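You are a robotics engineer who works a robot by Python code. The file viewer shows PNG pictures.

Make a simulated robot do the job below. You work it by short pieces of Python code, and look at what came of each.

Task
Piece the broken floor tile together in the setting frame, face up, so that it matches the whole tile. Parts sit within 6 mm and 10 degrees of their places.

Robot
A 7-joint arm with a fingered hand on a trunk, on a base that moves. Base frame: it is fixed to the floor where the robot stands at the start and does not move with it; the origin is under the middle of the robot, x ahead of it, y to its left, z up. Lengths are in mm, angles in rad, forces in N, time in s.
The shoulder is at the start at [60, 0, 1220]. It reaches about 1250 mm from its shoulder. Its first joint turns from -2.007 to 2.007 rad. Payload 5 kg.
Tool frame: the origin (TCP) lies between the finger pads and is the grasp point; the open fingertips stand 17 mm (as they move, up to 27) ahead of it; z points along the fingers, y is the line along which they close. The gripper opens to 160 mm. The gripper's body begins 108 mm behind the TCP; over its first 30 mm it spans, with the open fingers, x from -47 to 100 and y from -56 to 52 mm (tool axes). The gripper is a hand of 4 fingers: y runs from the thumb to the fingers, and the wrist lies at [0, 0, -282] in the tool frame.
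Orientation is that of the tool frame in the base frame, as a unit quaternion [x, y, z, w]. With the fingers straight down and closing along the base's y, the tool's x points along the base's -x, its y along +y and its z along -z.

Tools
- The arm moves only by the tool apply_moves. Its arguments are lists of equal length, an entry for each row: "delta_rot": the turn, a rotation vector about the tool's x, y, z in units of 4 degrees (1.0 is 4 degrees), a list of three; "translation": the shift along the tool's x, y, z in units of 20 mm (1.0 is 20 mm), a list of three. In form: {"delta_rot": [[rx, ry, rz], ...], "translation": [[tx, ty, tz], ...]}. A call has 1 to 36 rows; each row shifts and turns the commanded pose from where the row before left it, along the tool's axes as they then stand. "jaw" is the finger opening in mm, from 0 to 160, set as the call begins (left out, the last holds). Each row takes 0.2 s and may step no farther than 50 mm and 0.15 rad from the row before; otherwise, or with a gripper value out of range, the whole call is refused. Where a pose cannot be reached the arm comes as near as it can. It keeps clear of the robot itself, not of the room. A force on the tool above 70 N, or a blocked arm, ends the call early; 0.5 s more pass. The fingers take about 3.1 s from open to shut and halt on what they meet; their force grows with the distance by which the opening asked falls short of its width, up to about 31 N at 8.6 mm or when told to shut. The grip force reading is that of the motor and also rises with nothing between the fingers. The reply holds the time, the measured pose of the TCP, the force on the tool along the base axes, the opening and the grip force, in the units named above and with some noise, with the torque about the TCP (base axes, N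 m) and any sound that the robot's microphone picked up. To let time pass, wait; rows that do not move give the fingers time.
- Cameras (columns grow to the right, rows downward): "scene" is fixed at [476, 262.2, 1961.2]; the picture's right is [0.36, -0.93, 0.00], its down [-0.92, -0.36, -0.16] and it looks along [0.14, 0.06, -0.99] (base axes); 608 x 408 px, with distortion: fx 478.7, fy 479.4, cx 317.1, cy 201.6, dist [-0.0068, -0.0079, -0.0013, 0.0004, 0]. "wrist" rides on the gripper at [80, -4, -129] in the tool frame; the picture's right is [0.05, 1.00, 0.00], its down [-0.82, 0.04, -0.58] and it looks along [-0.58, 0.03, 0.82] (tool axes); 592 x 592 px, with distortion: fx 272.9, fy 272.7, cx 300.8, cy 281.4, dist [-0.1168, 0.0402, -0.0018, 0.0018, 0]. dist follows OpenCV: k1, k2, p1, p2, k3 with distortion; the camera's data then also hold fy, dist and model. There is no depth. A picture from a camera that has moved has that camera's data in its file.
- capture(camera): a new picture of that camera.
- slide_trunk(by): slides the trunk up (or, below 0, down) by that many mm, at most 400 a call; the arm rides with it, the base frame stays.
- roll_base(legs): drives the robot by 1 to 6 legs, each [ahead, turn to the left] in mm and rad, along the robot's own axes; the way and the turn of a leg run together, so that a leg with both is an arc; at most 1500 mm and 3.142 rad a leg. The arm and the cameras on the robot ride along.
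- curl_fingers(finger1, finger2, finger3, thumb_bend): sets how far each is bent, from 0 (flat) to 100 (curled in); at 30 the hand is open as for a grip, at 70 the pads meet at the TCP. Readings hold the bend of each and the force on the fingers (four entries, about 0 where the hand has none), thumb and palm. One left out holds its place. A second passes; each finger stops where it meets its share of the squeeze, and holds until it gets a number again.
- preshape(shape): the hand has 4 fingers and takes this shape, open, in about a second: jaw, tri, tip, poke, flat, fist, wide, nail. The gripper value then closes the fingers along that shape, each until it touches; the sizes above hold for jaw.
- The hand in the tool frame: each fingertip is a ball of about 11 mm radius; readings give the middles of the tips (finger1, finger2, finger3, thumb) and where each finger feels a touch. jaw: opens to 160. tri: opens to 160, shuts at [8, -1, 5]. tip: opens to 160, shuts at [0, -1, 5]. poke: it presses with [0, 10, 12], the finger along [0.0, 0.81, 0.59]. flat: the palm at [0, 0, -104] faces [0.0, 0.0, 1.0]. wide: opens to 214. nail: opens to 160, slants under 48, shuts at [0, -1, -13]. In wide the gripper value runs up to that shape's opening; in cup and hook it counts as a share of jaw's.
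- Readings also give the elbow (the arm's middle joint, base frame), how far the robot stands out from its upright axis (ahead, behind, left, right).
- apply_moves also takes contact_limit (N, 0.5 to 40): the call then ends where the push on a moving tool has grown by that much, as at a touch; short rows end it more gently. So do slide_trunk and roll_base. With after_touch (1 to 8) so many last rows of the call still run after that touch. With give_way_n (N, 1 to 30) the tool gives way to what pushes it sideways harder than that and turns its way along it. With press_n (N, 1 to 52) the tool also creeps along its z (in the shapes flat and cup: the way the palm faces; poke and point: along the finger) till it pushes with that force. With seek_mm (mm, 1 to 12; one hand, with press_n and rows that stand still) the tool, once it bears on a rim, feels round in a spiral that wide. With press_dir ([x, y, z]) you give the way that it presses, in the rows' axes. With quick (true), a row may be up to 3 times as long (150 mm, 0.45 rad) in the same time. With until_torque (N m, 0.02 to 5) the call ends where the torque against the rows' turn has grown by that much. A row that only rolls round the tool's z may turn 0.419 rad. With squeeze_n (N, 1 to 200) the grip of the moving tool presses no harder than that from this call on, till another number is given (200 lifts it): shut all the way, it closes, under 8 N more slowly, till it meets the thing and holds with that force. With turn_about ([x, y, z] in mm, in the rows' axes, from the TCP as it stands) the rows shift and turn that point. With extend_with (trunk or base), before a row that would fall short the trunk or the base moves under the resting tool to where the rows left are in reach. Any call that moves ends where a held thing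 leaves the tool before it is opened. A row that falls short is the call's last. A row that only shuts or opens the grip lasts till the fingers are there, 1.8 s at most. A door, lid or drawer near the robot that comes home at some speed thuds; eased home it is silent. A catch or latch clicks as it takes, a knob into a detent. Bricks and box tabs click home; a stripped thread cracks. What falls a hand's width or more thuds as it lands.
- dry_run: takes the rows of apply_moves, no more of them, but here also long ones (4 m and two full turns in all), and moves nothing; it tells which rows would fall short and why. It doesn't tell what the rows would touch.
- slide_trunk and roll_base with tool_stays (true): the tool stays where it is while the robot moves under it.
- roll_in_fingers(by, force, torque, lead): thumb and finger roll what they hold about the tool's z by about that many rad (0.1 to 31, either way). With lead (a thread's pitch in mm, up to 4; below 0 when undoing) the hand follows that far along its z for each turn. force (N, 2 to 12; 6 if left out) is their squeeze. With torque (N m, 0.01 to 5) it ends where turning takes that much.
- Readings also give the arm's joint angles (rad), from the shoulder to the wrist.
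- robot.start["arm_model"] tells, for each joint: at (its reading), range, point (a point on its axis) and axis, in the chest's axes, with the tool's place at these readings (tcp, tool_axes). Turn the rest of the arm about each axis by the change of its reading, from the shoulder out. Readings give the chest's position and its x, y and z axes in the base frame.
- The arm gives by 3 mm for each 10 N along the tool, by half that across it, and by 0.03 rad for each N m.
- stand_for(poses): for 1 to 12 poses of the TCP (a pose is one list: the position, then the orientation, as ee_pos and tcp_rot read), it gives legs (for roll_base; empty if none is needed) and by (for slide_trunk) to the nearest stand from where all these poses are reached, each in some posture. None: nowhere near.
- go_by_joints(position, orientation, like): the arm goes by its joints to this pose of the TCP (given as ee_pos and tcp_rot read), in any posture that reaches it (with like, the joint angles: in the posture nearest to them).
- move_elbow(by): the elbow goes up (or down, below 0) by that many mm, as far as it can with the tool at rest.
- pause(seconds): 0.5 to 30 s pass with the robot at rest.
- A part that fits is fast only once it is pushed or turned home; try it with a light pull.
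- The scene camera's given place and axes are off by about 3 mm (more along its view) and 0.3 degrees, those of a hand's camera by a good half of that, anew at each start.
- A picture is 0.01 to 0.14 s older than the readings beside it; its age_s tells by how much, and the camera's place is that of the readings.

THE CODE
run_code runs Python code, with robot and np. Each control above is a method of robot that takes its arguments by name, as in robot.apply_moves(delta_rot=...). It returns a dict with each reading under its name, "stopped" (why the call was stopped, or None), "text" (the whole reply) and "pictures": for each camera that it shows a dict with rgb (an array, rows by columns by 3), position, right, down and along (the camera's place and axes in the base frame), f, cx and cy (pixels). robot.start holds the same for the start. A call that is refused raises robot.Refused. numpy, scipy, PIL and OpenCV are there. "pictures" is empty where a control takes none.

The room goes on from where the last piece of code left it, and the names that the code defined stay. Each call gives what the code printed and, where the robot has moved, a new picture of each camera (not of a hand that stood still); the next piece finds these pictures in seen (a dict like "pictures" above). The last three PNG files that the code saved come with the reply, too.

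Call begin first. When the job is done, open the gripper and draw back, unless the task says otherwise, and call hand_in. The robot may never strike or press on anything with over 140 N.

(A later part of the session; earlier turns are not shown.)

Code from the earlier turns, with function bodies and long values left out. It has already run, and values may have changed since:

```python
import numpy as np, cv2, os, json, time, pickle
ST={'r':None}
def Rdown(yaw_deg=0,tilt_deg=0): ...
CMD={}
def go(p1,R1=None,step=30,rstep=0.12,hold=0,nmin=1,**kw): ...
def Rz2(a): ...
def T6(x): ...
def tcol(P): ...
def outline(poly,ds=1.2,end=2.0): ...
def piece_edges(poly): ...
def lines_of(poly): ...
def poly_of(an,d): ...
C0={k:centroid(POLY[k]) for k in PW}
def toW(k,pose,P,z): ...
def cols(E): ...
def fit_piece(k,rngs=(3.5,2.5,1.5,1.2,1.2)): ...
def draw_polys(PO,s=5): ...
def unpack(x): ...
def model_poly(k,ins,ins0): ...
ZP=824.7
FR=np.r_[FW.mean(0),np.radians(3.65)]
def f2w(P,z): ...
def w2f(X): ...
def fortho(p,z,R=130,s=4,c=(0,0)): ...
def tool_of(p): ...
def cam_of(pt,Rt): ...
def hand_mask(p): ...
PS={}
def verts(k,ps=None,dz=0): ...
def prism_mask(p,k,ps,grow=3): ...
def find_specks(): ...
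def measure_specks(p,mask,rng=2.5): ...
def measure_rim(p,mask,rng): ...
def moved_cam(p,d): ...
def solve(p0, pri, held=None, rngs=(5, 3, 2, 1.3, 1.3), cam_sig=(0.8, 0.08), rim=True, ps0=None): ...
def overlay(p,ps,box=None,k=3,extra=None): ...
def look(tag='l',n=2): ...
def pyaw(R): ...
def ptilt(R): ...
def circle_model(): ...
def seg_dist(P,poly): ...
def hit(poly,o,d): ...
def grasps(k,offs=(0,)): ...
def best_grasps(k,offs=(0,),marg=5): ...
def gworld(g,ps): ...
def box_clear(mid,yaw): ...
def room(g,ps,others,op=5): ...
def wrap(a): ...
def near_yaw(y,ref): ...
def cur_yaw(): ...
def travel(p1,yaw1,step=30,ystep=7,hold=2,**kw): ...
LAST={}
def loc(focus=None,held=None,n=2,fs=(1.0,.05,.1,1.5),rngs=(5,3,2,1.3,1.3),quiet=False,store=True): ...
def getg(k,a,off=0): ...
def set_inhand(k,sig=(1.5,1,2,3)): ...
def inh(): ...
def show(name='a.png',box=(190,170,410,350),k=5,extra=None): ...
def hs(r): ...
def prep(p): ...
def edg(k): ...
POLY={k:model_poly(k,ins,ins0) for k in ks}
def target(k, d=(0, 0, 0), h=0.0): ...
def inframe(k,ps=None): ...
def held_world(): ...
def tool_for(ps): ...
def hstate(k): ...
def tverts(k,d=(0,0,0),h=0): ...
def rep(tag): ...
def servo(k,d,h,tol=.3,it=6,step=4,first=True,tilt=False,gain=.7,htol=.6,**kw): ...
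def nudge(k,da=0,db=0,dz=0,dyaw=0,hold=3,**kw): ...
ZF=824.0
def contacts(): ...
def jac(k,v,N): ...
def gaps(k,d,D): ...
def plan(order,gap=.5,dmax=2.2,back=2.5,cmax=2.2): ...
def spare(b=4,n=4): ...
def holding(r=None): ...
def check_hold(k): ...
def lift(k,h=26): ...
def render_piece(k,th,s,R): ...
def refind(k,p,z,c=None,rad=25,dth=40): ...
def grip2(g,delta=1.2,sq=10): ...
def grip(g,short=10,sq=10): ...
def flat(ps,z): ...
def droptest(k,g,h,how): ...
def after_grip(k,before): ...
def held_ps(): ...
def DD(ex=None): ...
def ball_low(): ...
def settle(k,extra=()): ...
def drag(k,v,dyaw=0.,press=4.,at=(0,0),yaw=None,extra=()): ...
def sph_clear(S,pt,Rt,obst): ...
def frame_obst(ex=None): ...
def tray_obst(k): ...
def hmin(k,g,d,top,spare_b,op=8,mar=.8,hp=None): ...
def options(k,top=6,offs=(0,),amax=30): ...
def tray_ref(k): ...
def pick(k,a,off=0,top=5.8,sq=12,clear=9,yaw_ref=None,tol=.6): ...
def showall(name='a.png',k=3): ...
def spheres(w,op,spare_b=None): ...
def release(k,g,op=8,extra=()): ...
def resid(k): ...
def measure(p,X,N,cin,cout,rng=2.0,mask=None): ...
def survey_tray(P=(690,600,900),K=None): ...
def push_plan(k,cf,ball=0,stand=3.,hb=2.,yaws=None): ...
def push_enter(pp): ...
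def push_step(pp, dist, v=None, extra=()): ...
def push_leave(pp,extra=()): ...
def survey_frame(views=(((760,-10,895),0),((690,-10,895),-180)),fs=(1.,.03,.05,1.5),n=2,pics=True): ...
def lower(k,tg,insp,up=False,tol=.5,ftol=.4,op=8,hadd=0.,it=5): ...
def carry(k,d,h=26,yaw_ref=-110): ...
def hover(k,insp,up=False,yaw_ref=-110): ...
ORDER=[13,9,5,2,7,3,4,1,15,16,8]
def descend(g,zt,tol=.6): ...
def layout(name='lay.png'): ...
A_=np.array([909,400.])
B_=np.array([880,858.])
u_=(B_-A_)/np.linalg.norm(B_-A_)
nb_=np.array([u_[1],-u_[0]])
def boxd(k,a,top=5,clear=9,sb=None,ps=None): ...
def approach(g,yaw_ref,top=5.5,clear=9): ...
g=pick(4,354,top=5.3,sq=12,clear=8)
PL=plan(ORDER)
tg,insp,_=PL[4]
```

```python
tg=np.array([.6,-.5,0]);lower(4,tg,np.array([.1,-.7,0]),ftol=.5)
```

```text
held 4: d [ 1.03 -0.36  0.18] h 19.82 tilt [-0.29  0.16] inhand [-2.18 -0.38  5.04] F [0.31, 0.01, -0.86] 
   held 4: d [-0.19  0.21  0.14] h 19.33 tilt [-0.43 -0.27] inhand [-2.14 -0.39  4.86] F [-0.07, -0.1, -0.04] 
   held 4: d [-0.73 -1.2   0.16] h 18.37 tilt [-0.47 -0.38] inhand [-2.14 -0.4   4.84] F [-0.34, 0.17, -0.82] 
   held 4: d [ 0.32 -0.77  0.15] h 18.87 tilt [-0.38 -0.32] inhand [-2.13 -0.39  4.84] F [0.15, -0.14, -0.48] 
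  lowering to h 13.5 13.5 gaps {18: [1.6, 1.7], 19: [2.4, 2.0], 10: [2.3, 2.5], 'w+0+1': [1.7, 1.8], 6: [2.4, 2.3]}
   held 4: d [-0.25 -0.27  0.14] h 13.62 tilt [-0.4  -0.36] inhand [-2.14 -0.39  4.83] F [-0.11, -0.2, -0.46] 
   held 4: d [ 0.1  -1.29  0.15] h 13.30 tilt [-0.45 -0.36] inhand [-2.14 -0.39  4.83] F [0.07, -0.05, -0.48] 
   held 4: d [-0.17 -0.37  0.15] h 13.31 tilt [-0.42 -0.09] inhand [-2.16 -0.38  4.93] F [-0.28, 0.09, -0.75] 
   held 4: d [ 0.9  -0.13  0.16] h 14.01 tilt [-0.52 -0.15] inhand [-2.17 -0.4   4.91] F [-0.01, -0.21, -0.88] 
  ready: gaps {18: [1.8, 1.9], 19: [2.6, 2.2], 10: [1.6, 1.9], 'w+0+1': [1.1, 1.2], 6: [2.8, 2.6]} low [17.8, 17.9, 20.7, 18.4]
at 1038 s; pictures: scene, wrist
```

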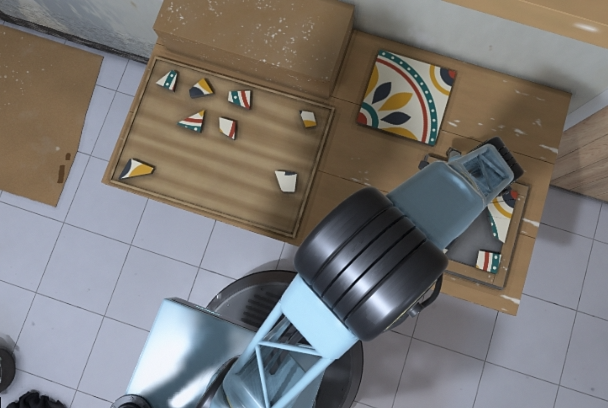

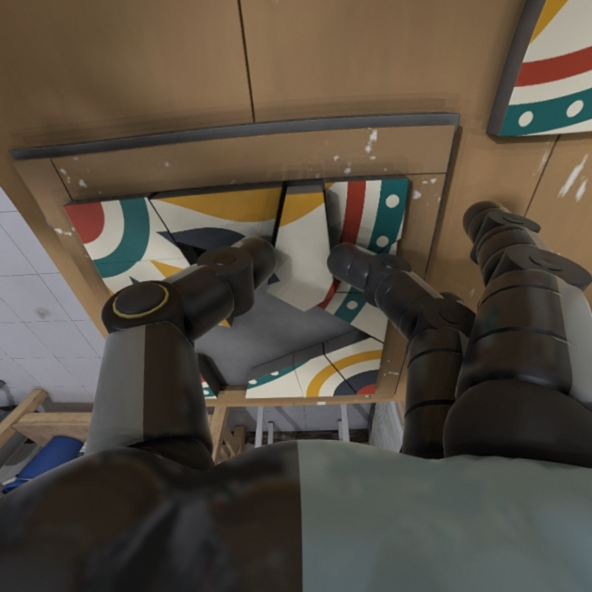

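```python
nudge(4,db=-.3,dz=-.8,contact_limit=2.5);gp=gaps(4,inframe(4,held_world()),DD(4));print(gp,ball_low())
if min(min(v) for v in gp.values())>.9:
    release(4,g,op=8,extra=[10,6]);show(box=(170,130,430,370),k=4)
```

```text
held 4: d [ 0.4  -1.4   0.15] h 13.56 tilt [-0.4 -0.1] inhand [-2.16 -0.39  4.91] Fab [0.1 0.2] Fz -0.85 10.1 9.6 
{18: [1.1, 1.1], 19: [1.9, 1.4], 10: [2.3, 2.5], 'w+0+1': [2.4, 2.4], 6: [2.7, 2.5]} [17.4, 17.4, 20.2, 17.9]
  released 4 at [ 0.4  -1.4   0.15] h 13.6 -> [ 0.78 -1.28  0.65] (161, 162, 0.06) (free fit h -0.10 tilt [0.3 0. ]) gaps {18: [0.8, 0.9], 19: [1.7, 1.3], 10: [1.7, 2.5], 'w+0+1': [2.1, 2.4], 6: [2.7, 3.0]}
at 1042 s; pictures: scene, wrist, a.png
```

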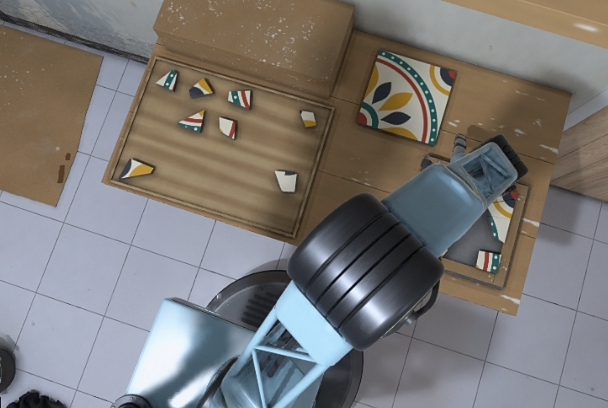

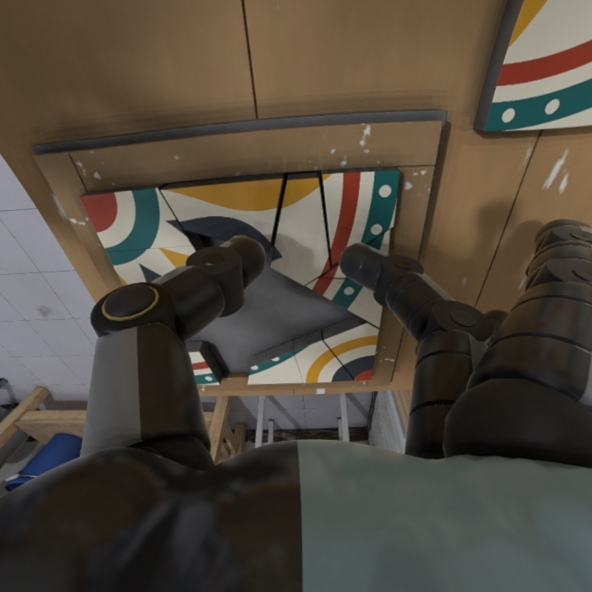

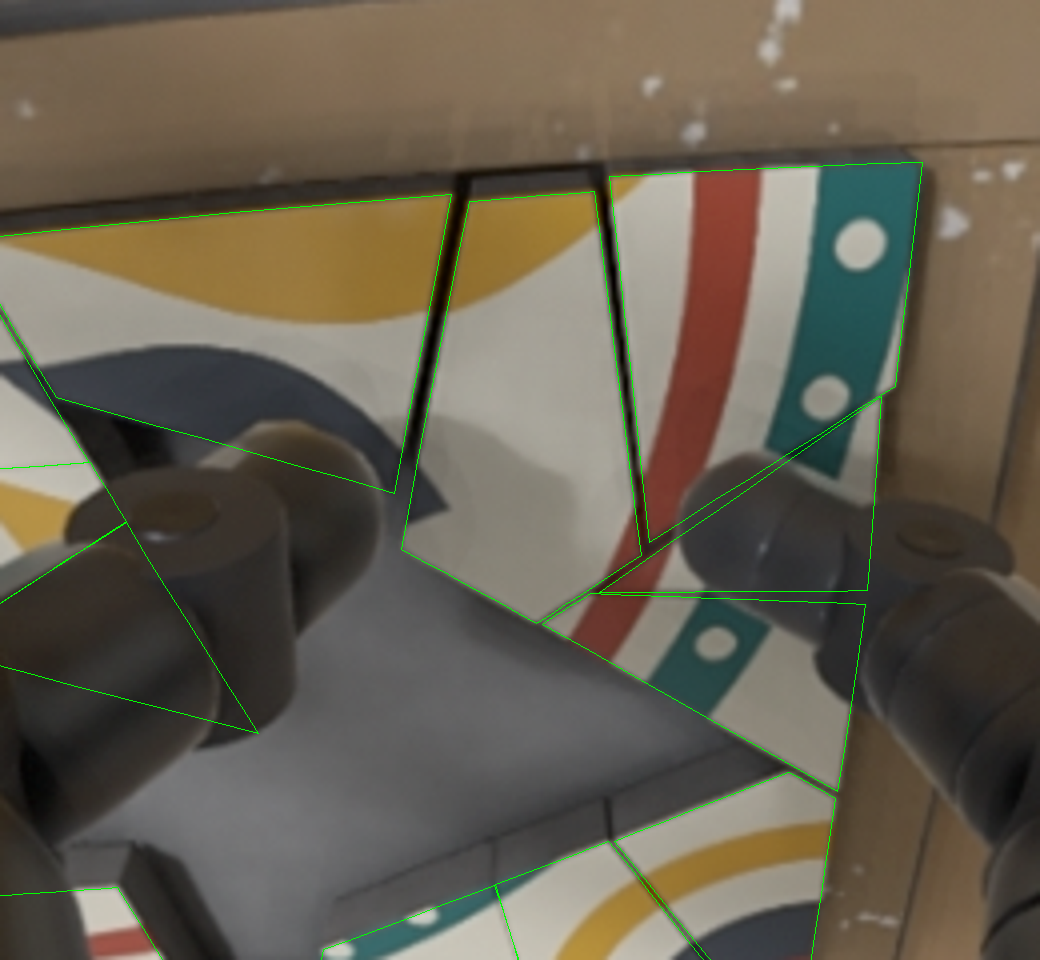

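```python
PL=plan(ORDER)
for j in PL: print(j,[np.round(x,2) for x in PL[j]])
for j in [5,2]:
    print('---',j);options(j,top=5.3)
print(POLY[4].round(1),C0[4])
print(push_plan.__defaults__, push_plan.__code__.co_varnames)
```

```text
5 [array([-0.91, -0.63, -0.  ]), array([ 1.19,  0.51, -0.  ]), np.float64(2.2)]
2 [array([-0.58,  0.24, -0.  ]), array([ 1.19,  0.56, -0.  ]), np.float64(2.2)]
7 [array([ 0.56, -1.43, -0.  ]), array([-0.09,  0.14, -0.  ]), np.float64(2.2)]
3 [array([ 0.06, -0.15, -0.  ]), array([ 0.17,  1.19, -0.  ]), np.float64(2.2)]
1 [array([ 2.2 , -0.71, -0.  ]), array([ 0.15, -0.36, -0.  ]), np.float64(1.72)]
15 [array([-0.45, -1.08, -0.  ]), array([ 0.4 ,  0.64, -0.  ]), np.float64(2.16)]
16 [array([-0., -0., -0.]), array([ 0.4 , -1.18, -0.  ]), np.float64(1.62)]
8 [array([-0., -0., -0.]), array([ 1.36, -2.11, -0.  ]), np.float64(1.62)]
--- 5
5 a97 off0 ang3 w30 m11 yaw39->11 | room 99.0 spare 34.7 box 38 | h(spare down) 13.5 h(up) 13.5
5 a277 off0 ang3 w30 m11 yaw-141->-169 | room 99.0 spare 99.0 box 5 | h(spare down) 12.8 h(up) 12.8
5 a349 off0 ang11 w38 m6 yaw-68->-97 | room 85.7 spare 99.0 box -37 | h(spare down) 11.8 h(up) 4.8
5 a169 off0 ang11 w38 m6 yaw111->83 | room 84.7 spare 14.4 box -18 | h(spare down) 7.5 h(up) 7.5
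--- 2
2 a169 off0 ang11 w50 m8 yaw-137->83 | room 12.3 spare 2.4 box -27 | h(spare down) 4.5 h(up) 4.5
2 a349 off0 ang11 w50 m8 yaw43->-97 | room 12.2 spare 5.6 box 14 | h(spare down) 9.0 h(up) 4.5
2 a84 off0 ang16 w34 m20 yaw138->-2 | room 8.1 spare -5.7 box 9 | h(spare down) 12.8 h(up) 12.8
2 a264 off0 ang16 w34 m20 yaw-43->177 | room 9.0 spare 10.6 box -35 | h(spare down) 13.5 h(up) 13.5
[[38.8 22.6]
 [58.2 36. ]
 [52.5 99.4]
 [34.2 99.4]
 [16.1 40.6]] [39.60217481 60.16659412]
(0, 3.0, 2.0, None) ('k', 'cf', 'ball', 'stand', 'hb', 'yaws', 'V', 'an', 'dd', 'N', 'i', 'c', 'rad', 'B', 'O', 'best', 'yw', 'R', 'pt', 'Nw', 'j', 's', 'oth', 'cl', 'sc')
at 1042 s; pictures: none, as the robot has not moved
```

```python
k=5;g=pick(5,97,top=5.3,sq=12)
tg,insp,_=PL[5]
hover(5,insp,yaw_ref=11)
show(box=(170,130,430,370),k=4);print(gaps(5,tg,DD(5)),gaps(5,insp,DD(5)))
```

```text
loc tool [826.21 433.34 845.35] err [ 0.52  2.54 -1.65] [ 0.18 -0.33  0.17] sd [0.63 0.63 0.47] {5: (126, 128, 0.11)}
  at grip: err(tool) [-0.18  0.79 -0.39] it 4 [-0.1, -0.5, -0.2]
  grip open 25.7 gf 12.1 bend [27.0, 64.0, 28.0, 64.0] ff [0.0, 10.3, 0.0, 0.1, 10.3, 0.1] tips [[29.4, 93.9, 5.0], [0.0, 21.6, 5.7], [-30.1, 94.0, 4.4], [0.3, -23.5, 4.0]]
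  on tray: bias 0.31 shift [ 0.03  0.85 -0.  ] turn 0.11 tilt [-1.    0.01] inhand [-0.65  1.29  5.33] (86, 128, 0.07)
  lifted: z 849.8 tilt [-1.27  0.19] inhand [-0.65  1.31  5.33] -> [-0.72  1.31  5.43] F [-0.01, -0.08, -0.2] (75, 128, 0.1) [0.1, 10.4, 0.1, 0.1, 10.2, 0.0] [27.0, 64.0, 28.0, 64.0]
   held 5: d [ 1.5  -0.84 -0.22] h 34.32 tilt [-0.87  0.77] inhand [-0.61  1.05  5.47] [0.833, 0.471, 0.159, 2.072, -0.134, 0.606, -2.313]
   held 5: d [1.69 0.96 0.21] h 26.86 tilt [-0.72  0.74] inhand [-0.54  1.04  5.36] F [0.13, -0.03, -0.44] 
   held 5: d [0.5  0.78 0.18] h 20.21 tilt [ 0.11 -0.43] inhand [-0.47  0.99  5.24] F [0.02, 0.08, -0.28] 
{'w-1+0': [0.1, 0.1], 12: [1.3, 1.2]} {'w-1+0': [2.2, 2.2], 12: [2.3, 2.2]}
at 1080 s; pictures: scene, wrist, a.png
```

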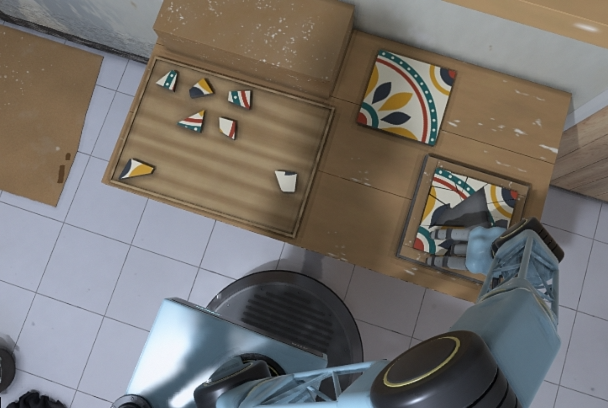

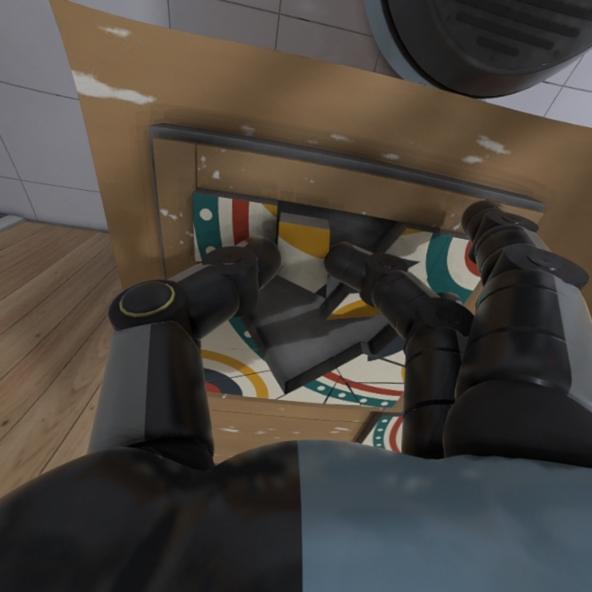

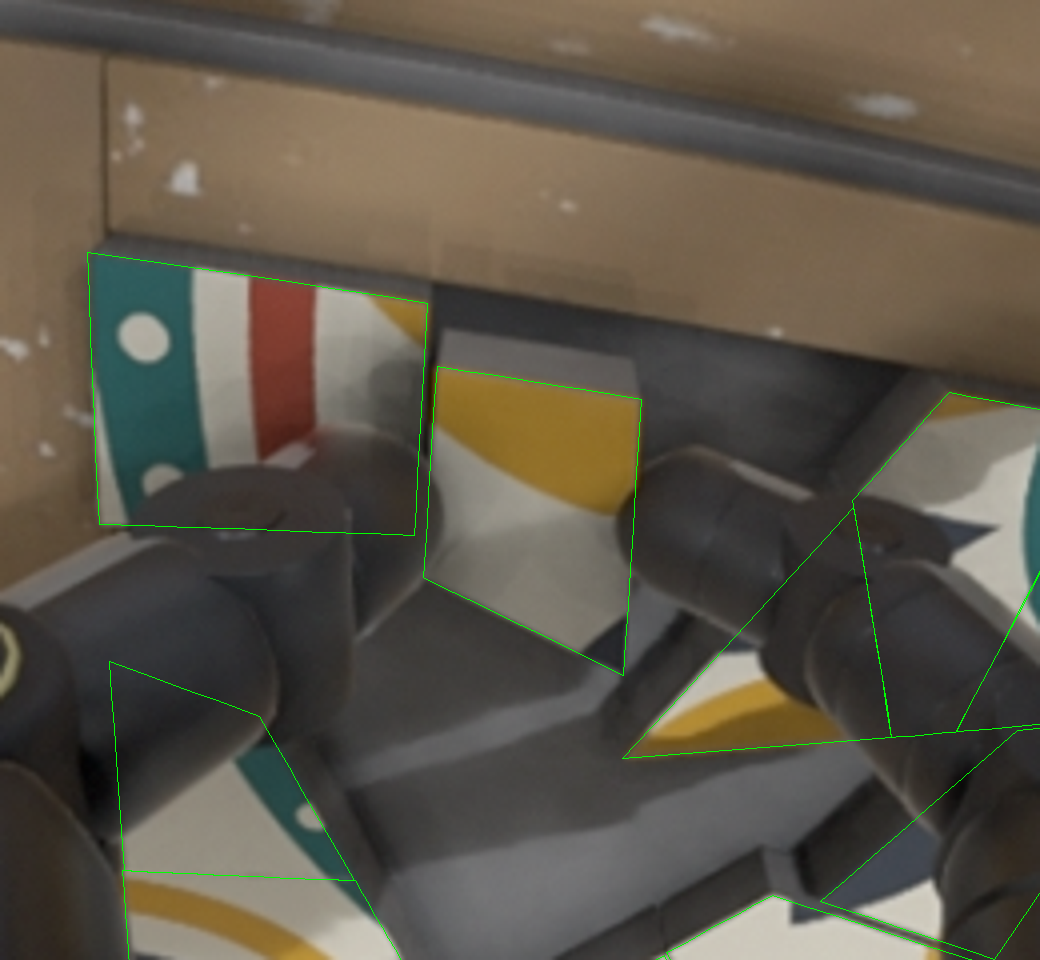

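```python
tg=np.array([.6,-.6,0]);lower(5,tg,np.array([.9,.3,0]),ftol=.5)
gp=gaps(5,inframe(5,held_world()),DD(5))
if gp['w-1+0'][0]>1.2 and gp['w-1+0'][1]>1.2 and min(gp[12])>.5:
    release(5,g,op=8,extra=[12]);show(box=(170,130,430,370),k=4)
```

```text
held 5: d [0.83 0.7  0.29] h 18.01 tilt [-0.58 -0.59] inhand [-0.63  1.    5.53] F [-0.14, 0.07, -0.52] 
  lowering to h 13.25 13.25 gaps {'w-1+0': [1.8, 1.9], 12: [2.4, 2.5]}
   held 5: d [ 0.95  0.69 -0.29] h 14.48 tilt [-0.12 -0.63] inhand [-0.51  0.98  5.32] F [-0.44, 0.12, -0.37] 
   held 5: d [ 1.34 -0.3  -0.34] h 13.16 tilt [-0.29 -0.43] inhand [-0.56  1.02  5.39] F [-0.04, -0.11, 0.18] 
   held 5: d [ 0.46 -0.62  0.2 ] h 12.78 tilt [-0.66 -0.44] inhand [-0.63  1.01  5.53] F [0.18, 0.17, -0.42] 
  ready: gaps {'w-1+0': [1.4, 1.5], 12: [1.2, 1.2]} low [15.8, 17.9, 19.7, 20.0]
  released 5 at [ 0.46 -0.62  0.2 ] h 12.8 -> [-0.52  4.18  0.04] (121, 128, 0.08) (free fit h -0.42 tilt [-0.2  0.4]) gaps {'w-1+0': [0.5, 0.5], 12: [6.1, 5.9]}
at 1088 s; pictures: scene, wrist, a.png
```

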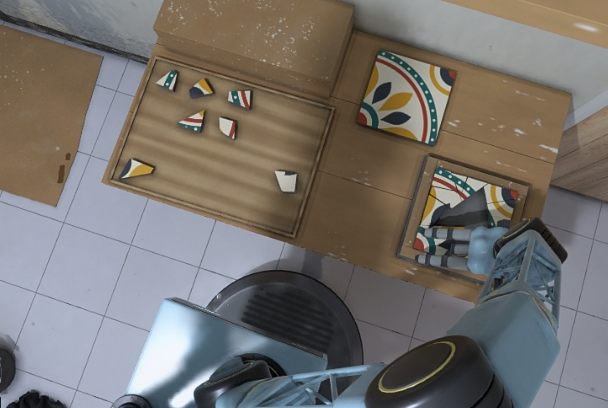

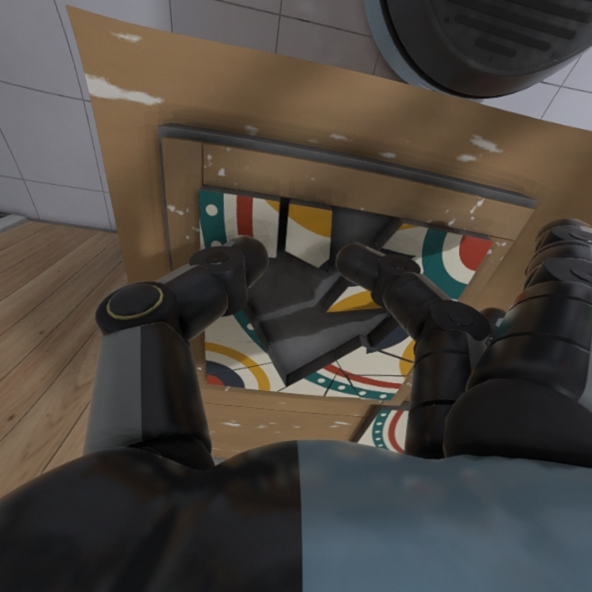

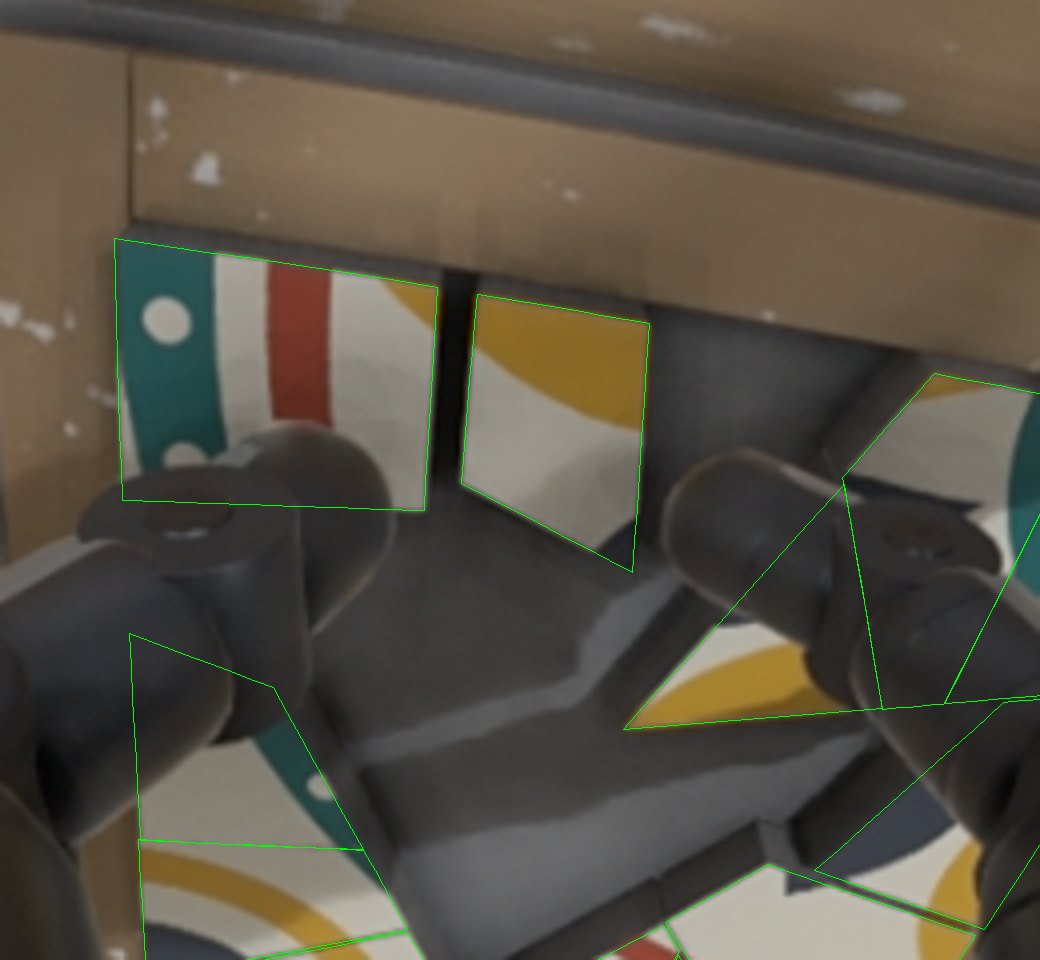

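```python
print(POLY[5].round(1),C0[5].round(1))
V=POLY[5]
# edge facing +b
for i in range(len(V)):
    e=V[(i+1)%len(V)]-V[i];n=np.array([e[1],-e[0]])/np.linalg.norm(e);print(i,n.round(2),((V[i]+V[(i+1)%len(V)])/2).round(1), 'foot',(C0[5]+n*((V[i]-C0[5])@n)).round(1))
```

```text
[[-99.4 -21.4]
 [-99.4 -48.7]
 [-66.4 -46.3]
 [-53.5 -13.3]] [-79.1 -31.5]
0 [-1. -0.] [-99.4 -35. ] foot [-99.4 -31.5]
1 [ 0.07 -1.  ] [-82.9 -47.5] foot [-78.  -47.2]
2 [ 0.93 -0.36] [-59.9 -29.8] foot [-63.1 -37.8]
3 [-0.17  0.98] [-76.4 -17.4] foot [-81.4 -18.3]
at 1088 s; pictures: none, as the robot has not moved
```

```python
pp=push_plan(5,(-80,-18.1),stand=3.5);print({a:(np.round(b,1) if isinstance(b,np.ndarray) else b) for a,b in pp.items()} if isinstance(pp,dict) else pp)
```

```text
{'k': 5, 'c': array([-80.8, -13.9]), 'n': array([-0.2,  1. ]), 'cl': np.float64(-4.930344877534571), 'yaw': np.float64(-67.5), 'pt': array([631.3, -18.1, 843.9]), 'own': np.float64(3.5000000000000178), 'stand': 3.5, 'ball': 0}
at 1088 s; pictures: none, as the robot has not moved
```

```python
for ball in (0,1):
  for hb in (2,4,6):
    for cf in [(-82,-18.4),(-78,-17.7),(-74,-17)]:
        pp=push_plan(5,cf,ball=ball,stand=2.5,hb=hb);print(ball,hb,cf,round(pp['cl'],1),pp['yaw'],pp['pt'].round(1),round(pp['own'],1))
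```

```text
0 2 (-82, -18.4) -4.9 -60.0 [630.2 -21.  843.9] 2.5
0 2 (-78, -17.7) -4.9 -75.0 [632.9 -17.1 843.9] 2.5
0 2 (-74, -17) -4.9 -82.5 [636.6 -14.5 843.9] 2.5
0 4 (-82, -18.4) -2.9 -67.5 [629.5 -19.6 845.9] 2.5
0 4 (-78, -17.7) -2.9 -82.5 [632.6 -15.5 845.9] 2.5
0 4 (-74, -17) -2.9 -82.5 [636.6 -14.5 845.9] 2.5
0 6 (-82, -18.4) -0.9 -75.0 [629.  -18.  847.9] 2.6
0 6 (-78, -17.7) -0.9 -82.5 [632.6 -15.5 847.9] 2.6
0 6 (-74, -17) -1.0 -82.5 [636.6 -14.5 847.9] 2.6
1 2 (-82, -18.4) -3.1 -82.5 [655.  -10.4 843.9] 2.5
1 2 (-78, -17.7) -3.7 -82.5 [659.   -9.4 843.9] 2.5
1 2 (-74, -17) -3.6 -90.0 [663.  -10.3 843.9] 2.5
1 4 (-82, -18.4) -2.4 -82.5 [655.  -10.4 845.9] 2.6
1 4 (-78, -17.7) -2.9 -82.5 [659.   -9.4 845.9] 2.6
1 4 (-74, -17) -3.6 -90.0 [663.  -10.3 845.9] 2.6
1 6 (-82, -18.4) -0.1 -247.5 [626.9 -17.9 847.9] 2.9
1 6 (-78, -17.7) -0.1 -255.0 [630.2 -15.1 847.9] 2.9
1 6 (-74, -17) -0.1 -255.0 [634.1 -14.1 847.9] 2.9
at 1088 s; pictures: none, as the robot has not moved
```

```python
def hand_s(w):
    F=[([0,w/2+10.25,6],11),([0,w/2+20.25,-3],11.5)];T=[([0,-w/2-12.25,4.2],13.6),([0,-w/2-17.25,-6],14)]
    Sp=[([x,y,z],11) for x in(30,-30) for y,z in((116,-8),(120,-11))]
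    return F,T,Sp
def fpoly(k,d=None):
    return w2f(verts(k))[:,:2] if d is None else w2f(tverts(k,d))[:,:2]
def push2_plan(k,ei,s=0.,ball=0,stand=3.,hb=2.,ws=(4,14,24,34,44,54,70),yaws=np.arange(-262,46,7.)):
    V=fpoly(k);a,b=V[ei],V[(ei+1)%len(V)];e=(b-a)/np.linalg.norm(b-a);n=np.array([e[1],-e[0]]);c0=V.mean(0)
    cen=w2f(PS[k][0][None])[0][:2];c=cen+n*((a-cen)@n)+e*s
    O=frame_obst();Oe=frame_obst(k);best=None
    for w in ws:
        F,T,Sp=hand_s(w);me,ot=(F,T) if ball==0 else (T,F)
        for yw in yaws:
            R=Rdown(yw);cb=f2w((c+n*(me[0][1]+stand))[None],0)[0];o=R.apply(me[0][0]);pt=np.r_[cb[:2]-o[:2],ZF+hb+18]
            own=sph_clear(me,pt,R,O);cl=min(sph_clear(ot+Sp,pt,R,O),sph_clear(me,pt,R,Oe))
            sc=min(cl,3.5)+min(own,stand)-abs(yw-cur_yaw())*.001-w*.003
            if best is None or sc>best['sc']: best=dict(k=k,c=c,n=n,cl=cl,own=own,yaw=yw,pt=pt,w=w,sc=sc,stand=stand)
    print({a:np.round(b,1) for a,b in best.items()});return best
print(fpoly(5).round(1))
for ball in(0,1): pp=push2_plan(5,3,ball=ball)
```

```text
[[-99.9 -17.3]
 [-99.9 -44.5]
 [-66.9 -42.1]
 [-54.   -9.1]]
{'k': np.int64(5), 'c': array([-82. , -14.1]), 'n': array([-0.2,  1. ]), 'cl': np.float64(3.0), 'own': np.float64(3.0), 'yaw': np.float64(-80.0), 'pt': array([614.9, -18.9, 844. ]), 'w': np.int64(34), 'sc': np.float64(5.8), 'stand': np.float64(3.0)}
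{'k': np.int64(5), 'c': array([-82. , -14.1]), 'n': array([-0.2,  1. ]), 'cl': np.float64(2.2), 'own': np.float64(2.2), 'yaw': np.float64(-143.0), 'pt': array([664.7, -42.9, 844. ]), 'w': np.int64(54), 'sc': np.float64(4.1), 'stand': np.float64(3.0)}
at 1088 s; pictures: none, as the robot has not moved
```

```python
def push2_enter(pp):
    R=Rdown(pp['yaw']);pt=pp['pt']
    if CMD['p'][2]<872: go(CMD['p']*[1,1,0]+[0,0,875],step=8)
    travel([pt[0],pt[1],880],pp['yaw'],jaw=float(pp['w']),hold=2)
    go([pt[0],pt[1],862],R,step=6,hold=3);loc(n=1,quiet=True);print('  ',hs(ST['r']))
    for i in range(3):
        e=pt[:2]-CMD['p'][:2]
        if np.abs(e).max()<.7: break
        go(CMD['p']+np.r_[e*.7,0],hold=3);loc(n=1,quiet=True)
    r=go(pt,R,step=3,hold=2,contact_limit=2.5);loc(n=1,quiet=True);print('   entered, err',(CMD['p']-pt).round(1),r['force'],r['stopped'] or '')
    if r['stopped']: raise RuntimeError(r['text'])
    pp['p0']=CMD['p'].copy()
def push2_step(pp,dist,v=None,extra=(),cl=2.5):
    v=-pp['n'] if v is None else np.array(v,float)/np.linalg.norm(v)
    r=go(CMD['p']+np.r_[Rz2(FR[2])@v*dist,0],step=.8,hold=3,contact_limit=cl);F=np.array(r.get('mean force',r['force']))
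    print('   pushed: F',(F[:2]@Rz2(FR[2])).round(1),F[2],r['finger forces'],r['stopped'] or '');settle(pp['k'],extra)
def push2_leave(pp,extra=(),back=1.5):
    go(CMD['p']+np.r_[Rz2(FR[2])@pp['n']*back,0],step=1,hold=1);go(CMD['p']*[1,1,0]+[0,0,866],step=5,hold=2);settle(pp['k'],extra)
pp=push2_plan(5,3,s=1.,ball=0,ws=(42,))
push2_enter(pp);settle(5);push2_step(pp,6,v=(0,-1),extra=[12]);show(box=(170,130,430,370),k=4)
```

```text
{'k': np.int64(5), 'c': array([-83. , -14.2]), 'n': array([-0.2,  1. ]), 'cl': np.float64(3.0), 'own': np.float64(3.0), 'yaw': np.float64(-73.0), 'pt': array([610.9, -23.5, 844. ]), 'w': np.int64(42), 'sc': np.float64(5.8), 'stand': np.float64(3.0)}
   open 41.5 gf 0.1 bend [2.0, 60.0, 5.0, 60.0] ff [0.0, 0.1, 0.0, 0.0, 0.0, 0.1] tips [[29.7, 125.2, -15.1], [0.3, 31.2, 5.6], [-30.0, 119.8, -11.4], [-0.3, -33.3, 3.8]]
   entered, err [ 0.9  0.3 -1.2] [0.3, 0.4, 0.3] 
   now 5: [-0.51  4.3   0.29] (93, 128, 0.06) {'w-1+0': [0.4, 0.6], 12: [6.1, 6.1]}
   pushed: F [-0.   0.1] 0.24 [0.1, 0.0, 0.0, 0.0, 0.0, 0.1] 
   now 5: [-0.19  1.44  0.63] (82, 128, 0.06) {'w-1+0': [0.7, 1.0], 12: [3.1, 3.4]}
   now 12: [-0.48 -0.48  0.26] (238, 265, 0.11) {5: [3.1, 3.4], 'w-1+0': [0.4, 0.6], 'w+0-1': [0.4, 0.7]}
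at 1100 s; pictures: scene, wrist, a.png
```

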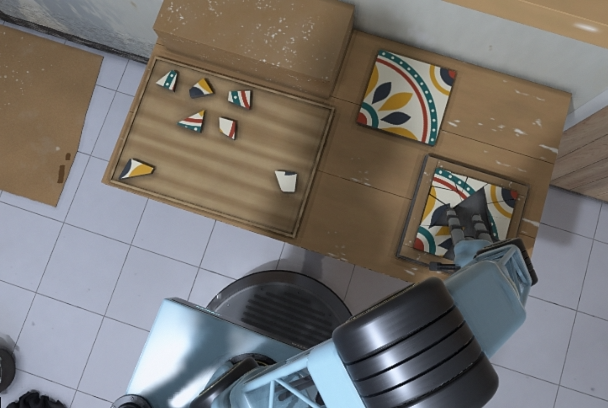

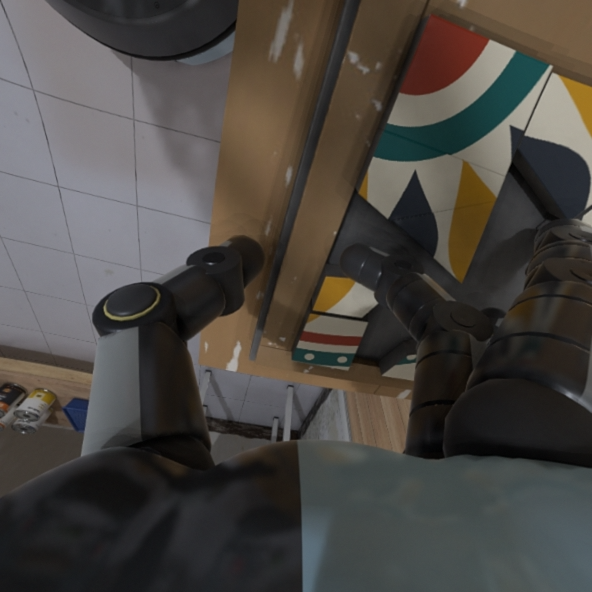

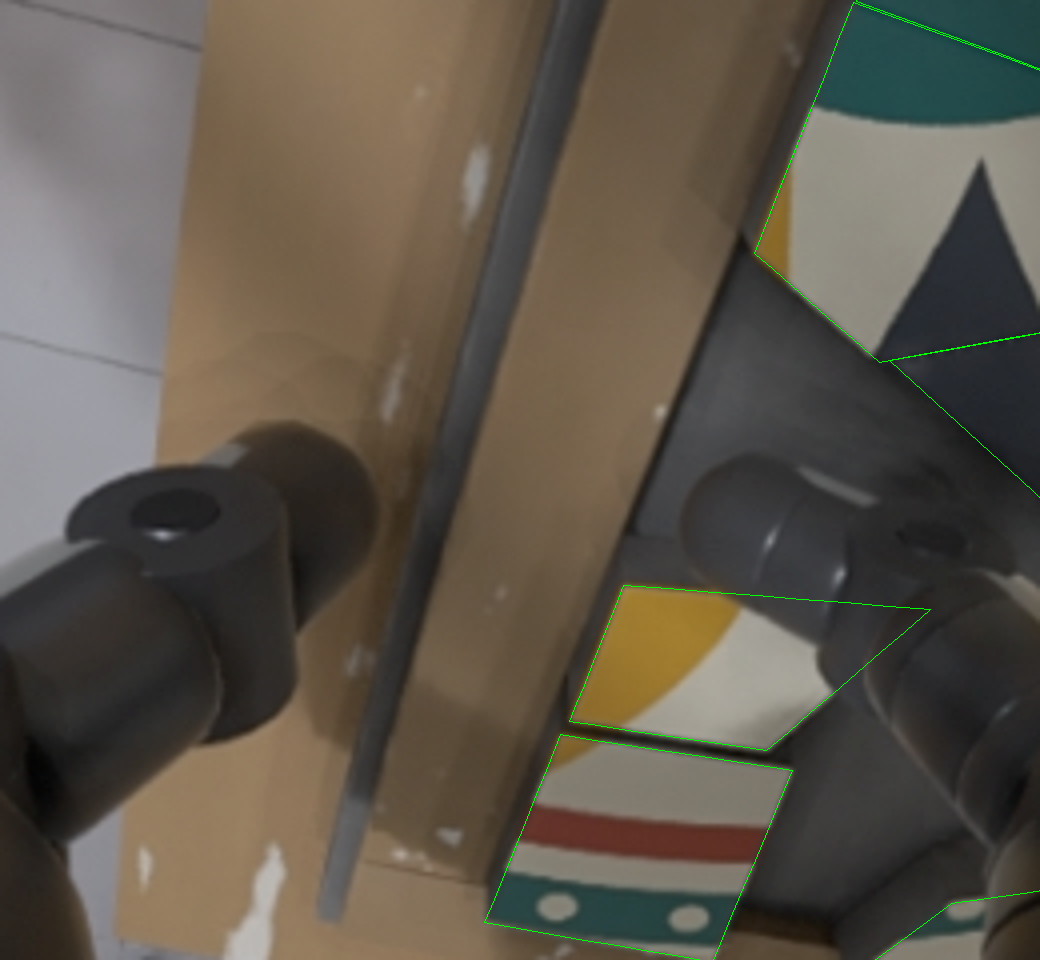

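```python
push2_step(pp,2.4,v=(-.3,-1),extra=[12])
if inframe(5)[1]>-.2: push2_step(pp,.8,v=(-.3,-1),extra=[12])
push2_leave(pp,extra=[12,9,13])
PL=plan(ORDER)
for j in PL: print(j,[np.round(x,2) for x in PL[j]])
options(2,top=4.5)
```

```text
pushed: F [ 0.1 -0.4] 0.07 [0.1, 0.0, 0.1, 0.0, 0.1, 0.0] 
   now 5: [-0.1  -1.2   1.54] (79, 128, 0.06) {'w-1+0': [0.6, 1.4], 12: [0.2, 0.9]}
   now 12: [-0.45 -0.49  0.31] (235, 265, 0.11) {5: [0.2, 0.9], 'w-1+0': [0.4, 0.7], 'w+0-1': [0.4, 0.6]}
   now 5: [-0.07 -1.06  1.65] (62, 128, 0.07) {'w-1+0': [0.6, 1.4], 12: [0.3, 1.1]}
   now 12: [-0.47 -0.48  0.29] (239, 265, 0.1) {5: [0.3, 1.1], 'w-1+0': [0.4, 0.7], 'w+0-1': [0.4, 0.7]}
   now 9: [-1.25  3.7   0.08] (137, 172, 0.06) {13: [0.1, -0.0]}
   now 13: [-0.74  2.36  0.18] (175, 213, 0.11) {9: [0.1, -0.0], 17: [-0.0, 0.1], 'w-1+0': [0.2, 0.3]}
2 [array([-0., -0., -0.]), array([ 1.12,  0.73, -0.  ]), np.float64(2.13)]
7 [array([ 0.6 , -1.41, -0.  ]), array([-0.05,  0.16, -0.  ]), np.float64(2.2)]
3 [array([ 0.07, -0.18, -0.  ]), array([ 0.28,  1.19, -0.  ]), np.float64(2.2)]
1 [array([ 2.2 , -0.71, -0.  ]), array([ 0.19, -0.36, -0.  ]), np.float64(1.7)]
15 [array([-0.43, -1.04, -0.  ]), array([ 0.85,  0.08, -0.  ]), np.float64(1.6)]
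16 [array([-0., -0., -0.]), array([ 0.46, -1.19, -0.  ]), np.float64(1.6)]
8 [array([-0., -0., -0.]), array([ 1.38, -2.1 , -0.  ]), np.float64(1.6)]
2 a169 off0 ang11 w50 m8 yaw-137->83 | room 11.9 spare 2.4 box -27 | h(spare down) 4.8 h(up) 4.8
2 a349 off0 ang11 w50 m8 yaw43->-97 | room 12.0 spare 5.6 box 14 | h(spare down) 9.8 h(up) 5.2
2 a84 off0 ang16 w34 m20 yaw138->-2 | room 7.7 spare -6.5 box 9 | h(spare down) 14.2 h(up) 14.2
2 a264 off0 ang16 w34 m20 yaw-43->177 | room 8.6 spare 10.6 box -35 | h(spare down) 14.2 h(up) 14.2
at 1104 s; pictures: scene, wrist
```

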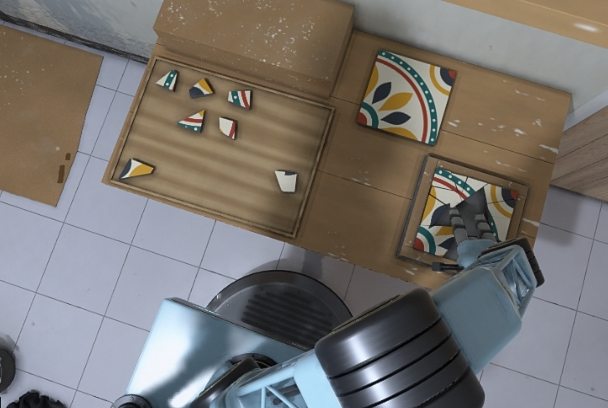

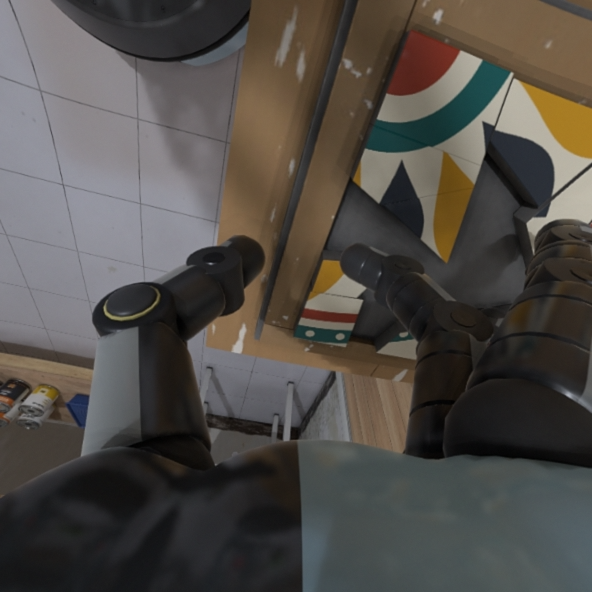

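```python
k=2;g=pick(2,349,top=4.6,sq=12)
show(box=(170,130,430,370),k=4);print(ball_low(),hs(ST['r']))
```

```text
loc tool [799.19 715.65 846.2 ] err [ 0.63 -0.66 -0.1 ] [ 0.04 -0.12  0.03] sd [0.2  0.18 0.13] {2: (168, 183, 0.11)}
  at grip: err(tool) [0.62 0.71 0.02] it 6 [-0.3, -0.7, 0.1]
  grip open 45.9 gf 12.6 bend [27.0, 59.0, 27.0, 59.0] ff [0.0, 10.0, 0.1, 0.0, 9.9, 0.0] tips [[30.2, 94.8, 5.0], [-0.2, 33.0, 5.5], [-30.2, 94.8, 4.7], [0.1, -34.4, 4.0]]
  on tray: bias 0.67 shift [-0.83  1.01  0.  ] turn 0.21 tilt [ 0.28 -0.4 ] inhand [ 1.55 -3.16  4.41] (138, 183, 0.14)
  lifted: z 850.5 tilt [ 0.7  -0.45] inhand [ 1.49 -3.16  4.48] -> [ 1.56 -3.14  4.37] F [-0.44, -0.13, -0.48] (144, 183, 0.14) [0.1, 10.0, 0.0, 0.1, 9.9, 0.0] [27.0, 59.0, 27.0, 59.0]
[13.0, 14.3, 14.7, 15.1] open 45.9 gf 12.0 bend [27.0, 59.0, 27.0, 59.0] ff [0.1, 10.0, 0.0, 0.1, 9.9, 0.0] tips [[30.2, 94.8, 5.0], [-0.2, 33.0, 5.5], [-30.2, 94.8, 4.7], [0.1, -34.4, 4.0]]
at 1131 s; pictures: scene, wrist, a.png
```

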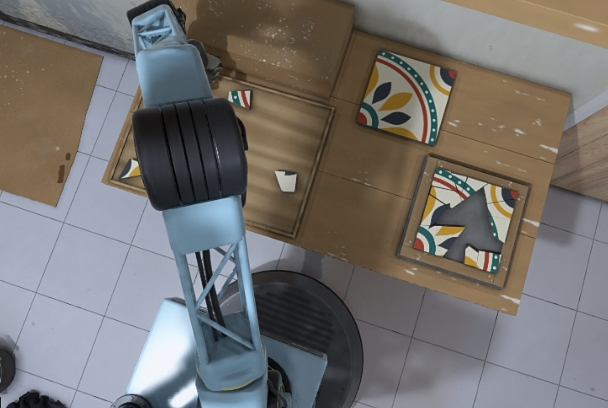

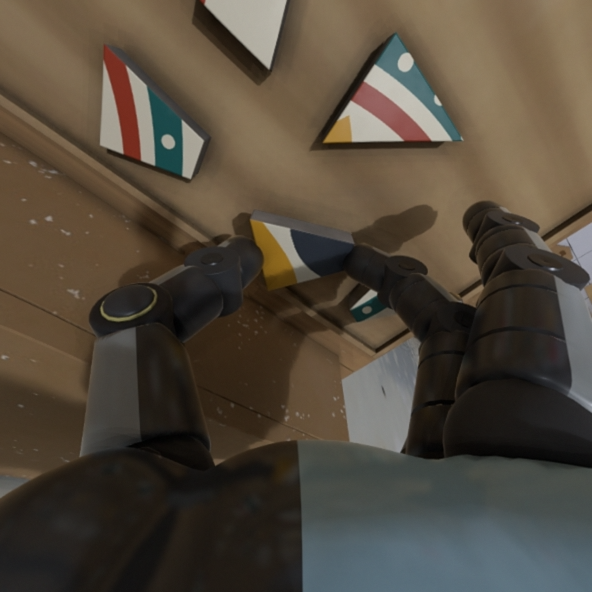

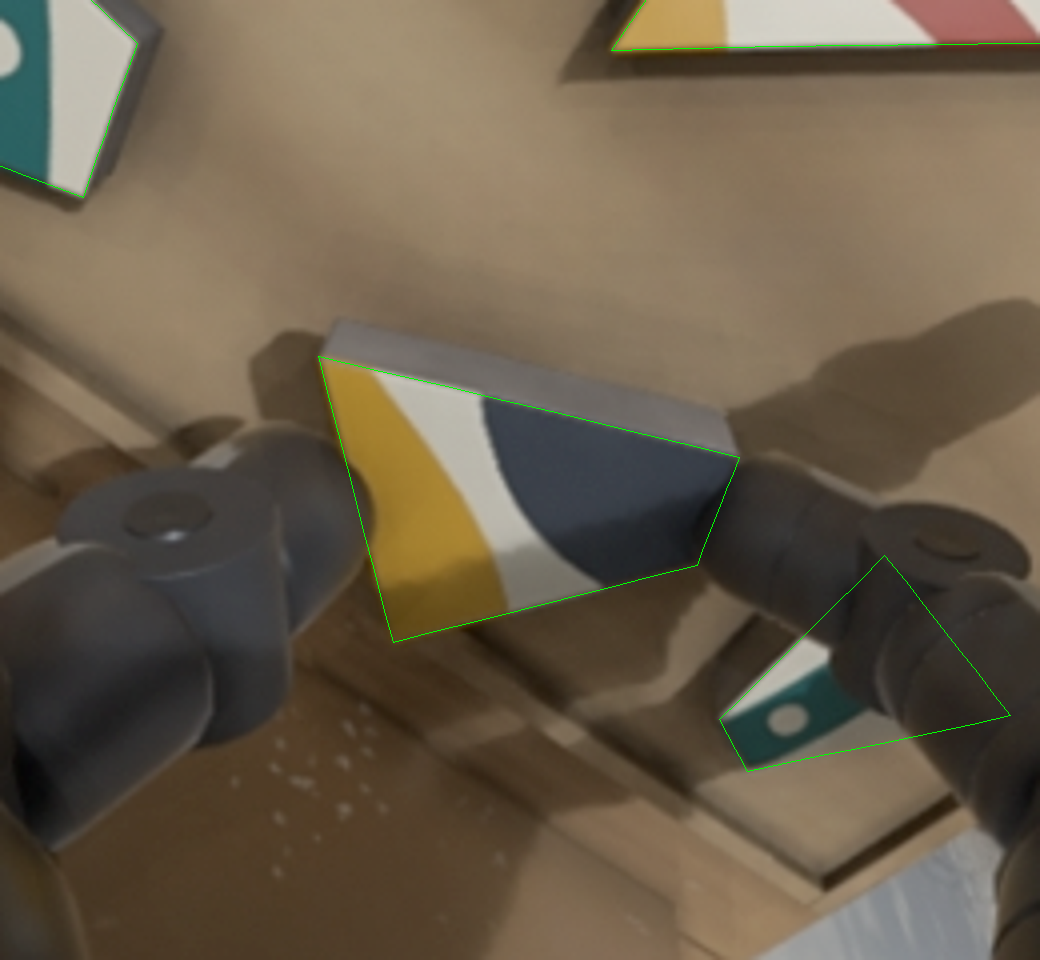

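```python
tg,insp,_=PL[2]
hover(2,insp,yaw_ref=-97)
servo(k,insp,18.5,tol=.5,first=False,htol=1.2);check_hold(k)
h=hmin(k,g,insp,0,27,8,hp=1,mar=.6);print(h,hmin(k,g,tg,0,12,8,hp=1,mar=.6),gaps(k,inframe(k,held_world()),DD(k)))
r=servo(k,insp,h+.5,it=1,step=2,contact_limit=2.5);check_hold(k);print(ball_low())
show(box=(170,130,430,370),k=4)
```

```text
held 2: d [0.32 0.61 0.16] h 35.48 tilt [-0.16  0.24] inhand [ 1.53 -3.24  4.92] [0.389, 0.461, -0.314, 2.119, 0.248, 0.599, -0.737]
   held 2: d [ 0.22  0.63 -0.07] h 25.93 tilt [-0.12 -0.33] inhand [ 1.77 -3.16  4.38] F [0.02, -0.17, -0.87] 
   held 2: d [0.39 0.84 0.06] h 20.03 tilt [-0.34  0.54] inhand [ 1.71 -3.2   4.56] F [-0.06, -0.13, -1.05] 
   held 2: d [1.39 1.21 0.08] h 18.70 tilt [-0.45  0.53] inhand [ 1.72 -3.19  4.52] F [0.17, -0.09, -0.55] 
9.0 5.0 {9: [2.7, 2.7], 13: [1.7, 1.6], 'w-1+0': [2.4, 2.4], 5: [3.9, 2.6]}
   held 2: d [ 2.14  0.19 -0.02] h 10.08 tilt [-0.35  0.2 ] inhand [ 1.8  -3.17  4.36] F [0.24, 0.1, -0.56] 
[12.4, 14.1, 14.7, 15.4]
at 1154 s; pictures: scene, wrist, a.png
```

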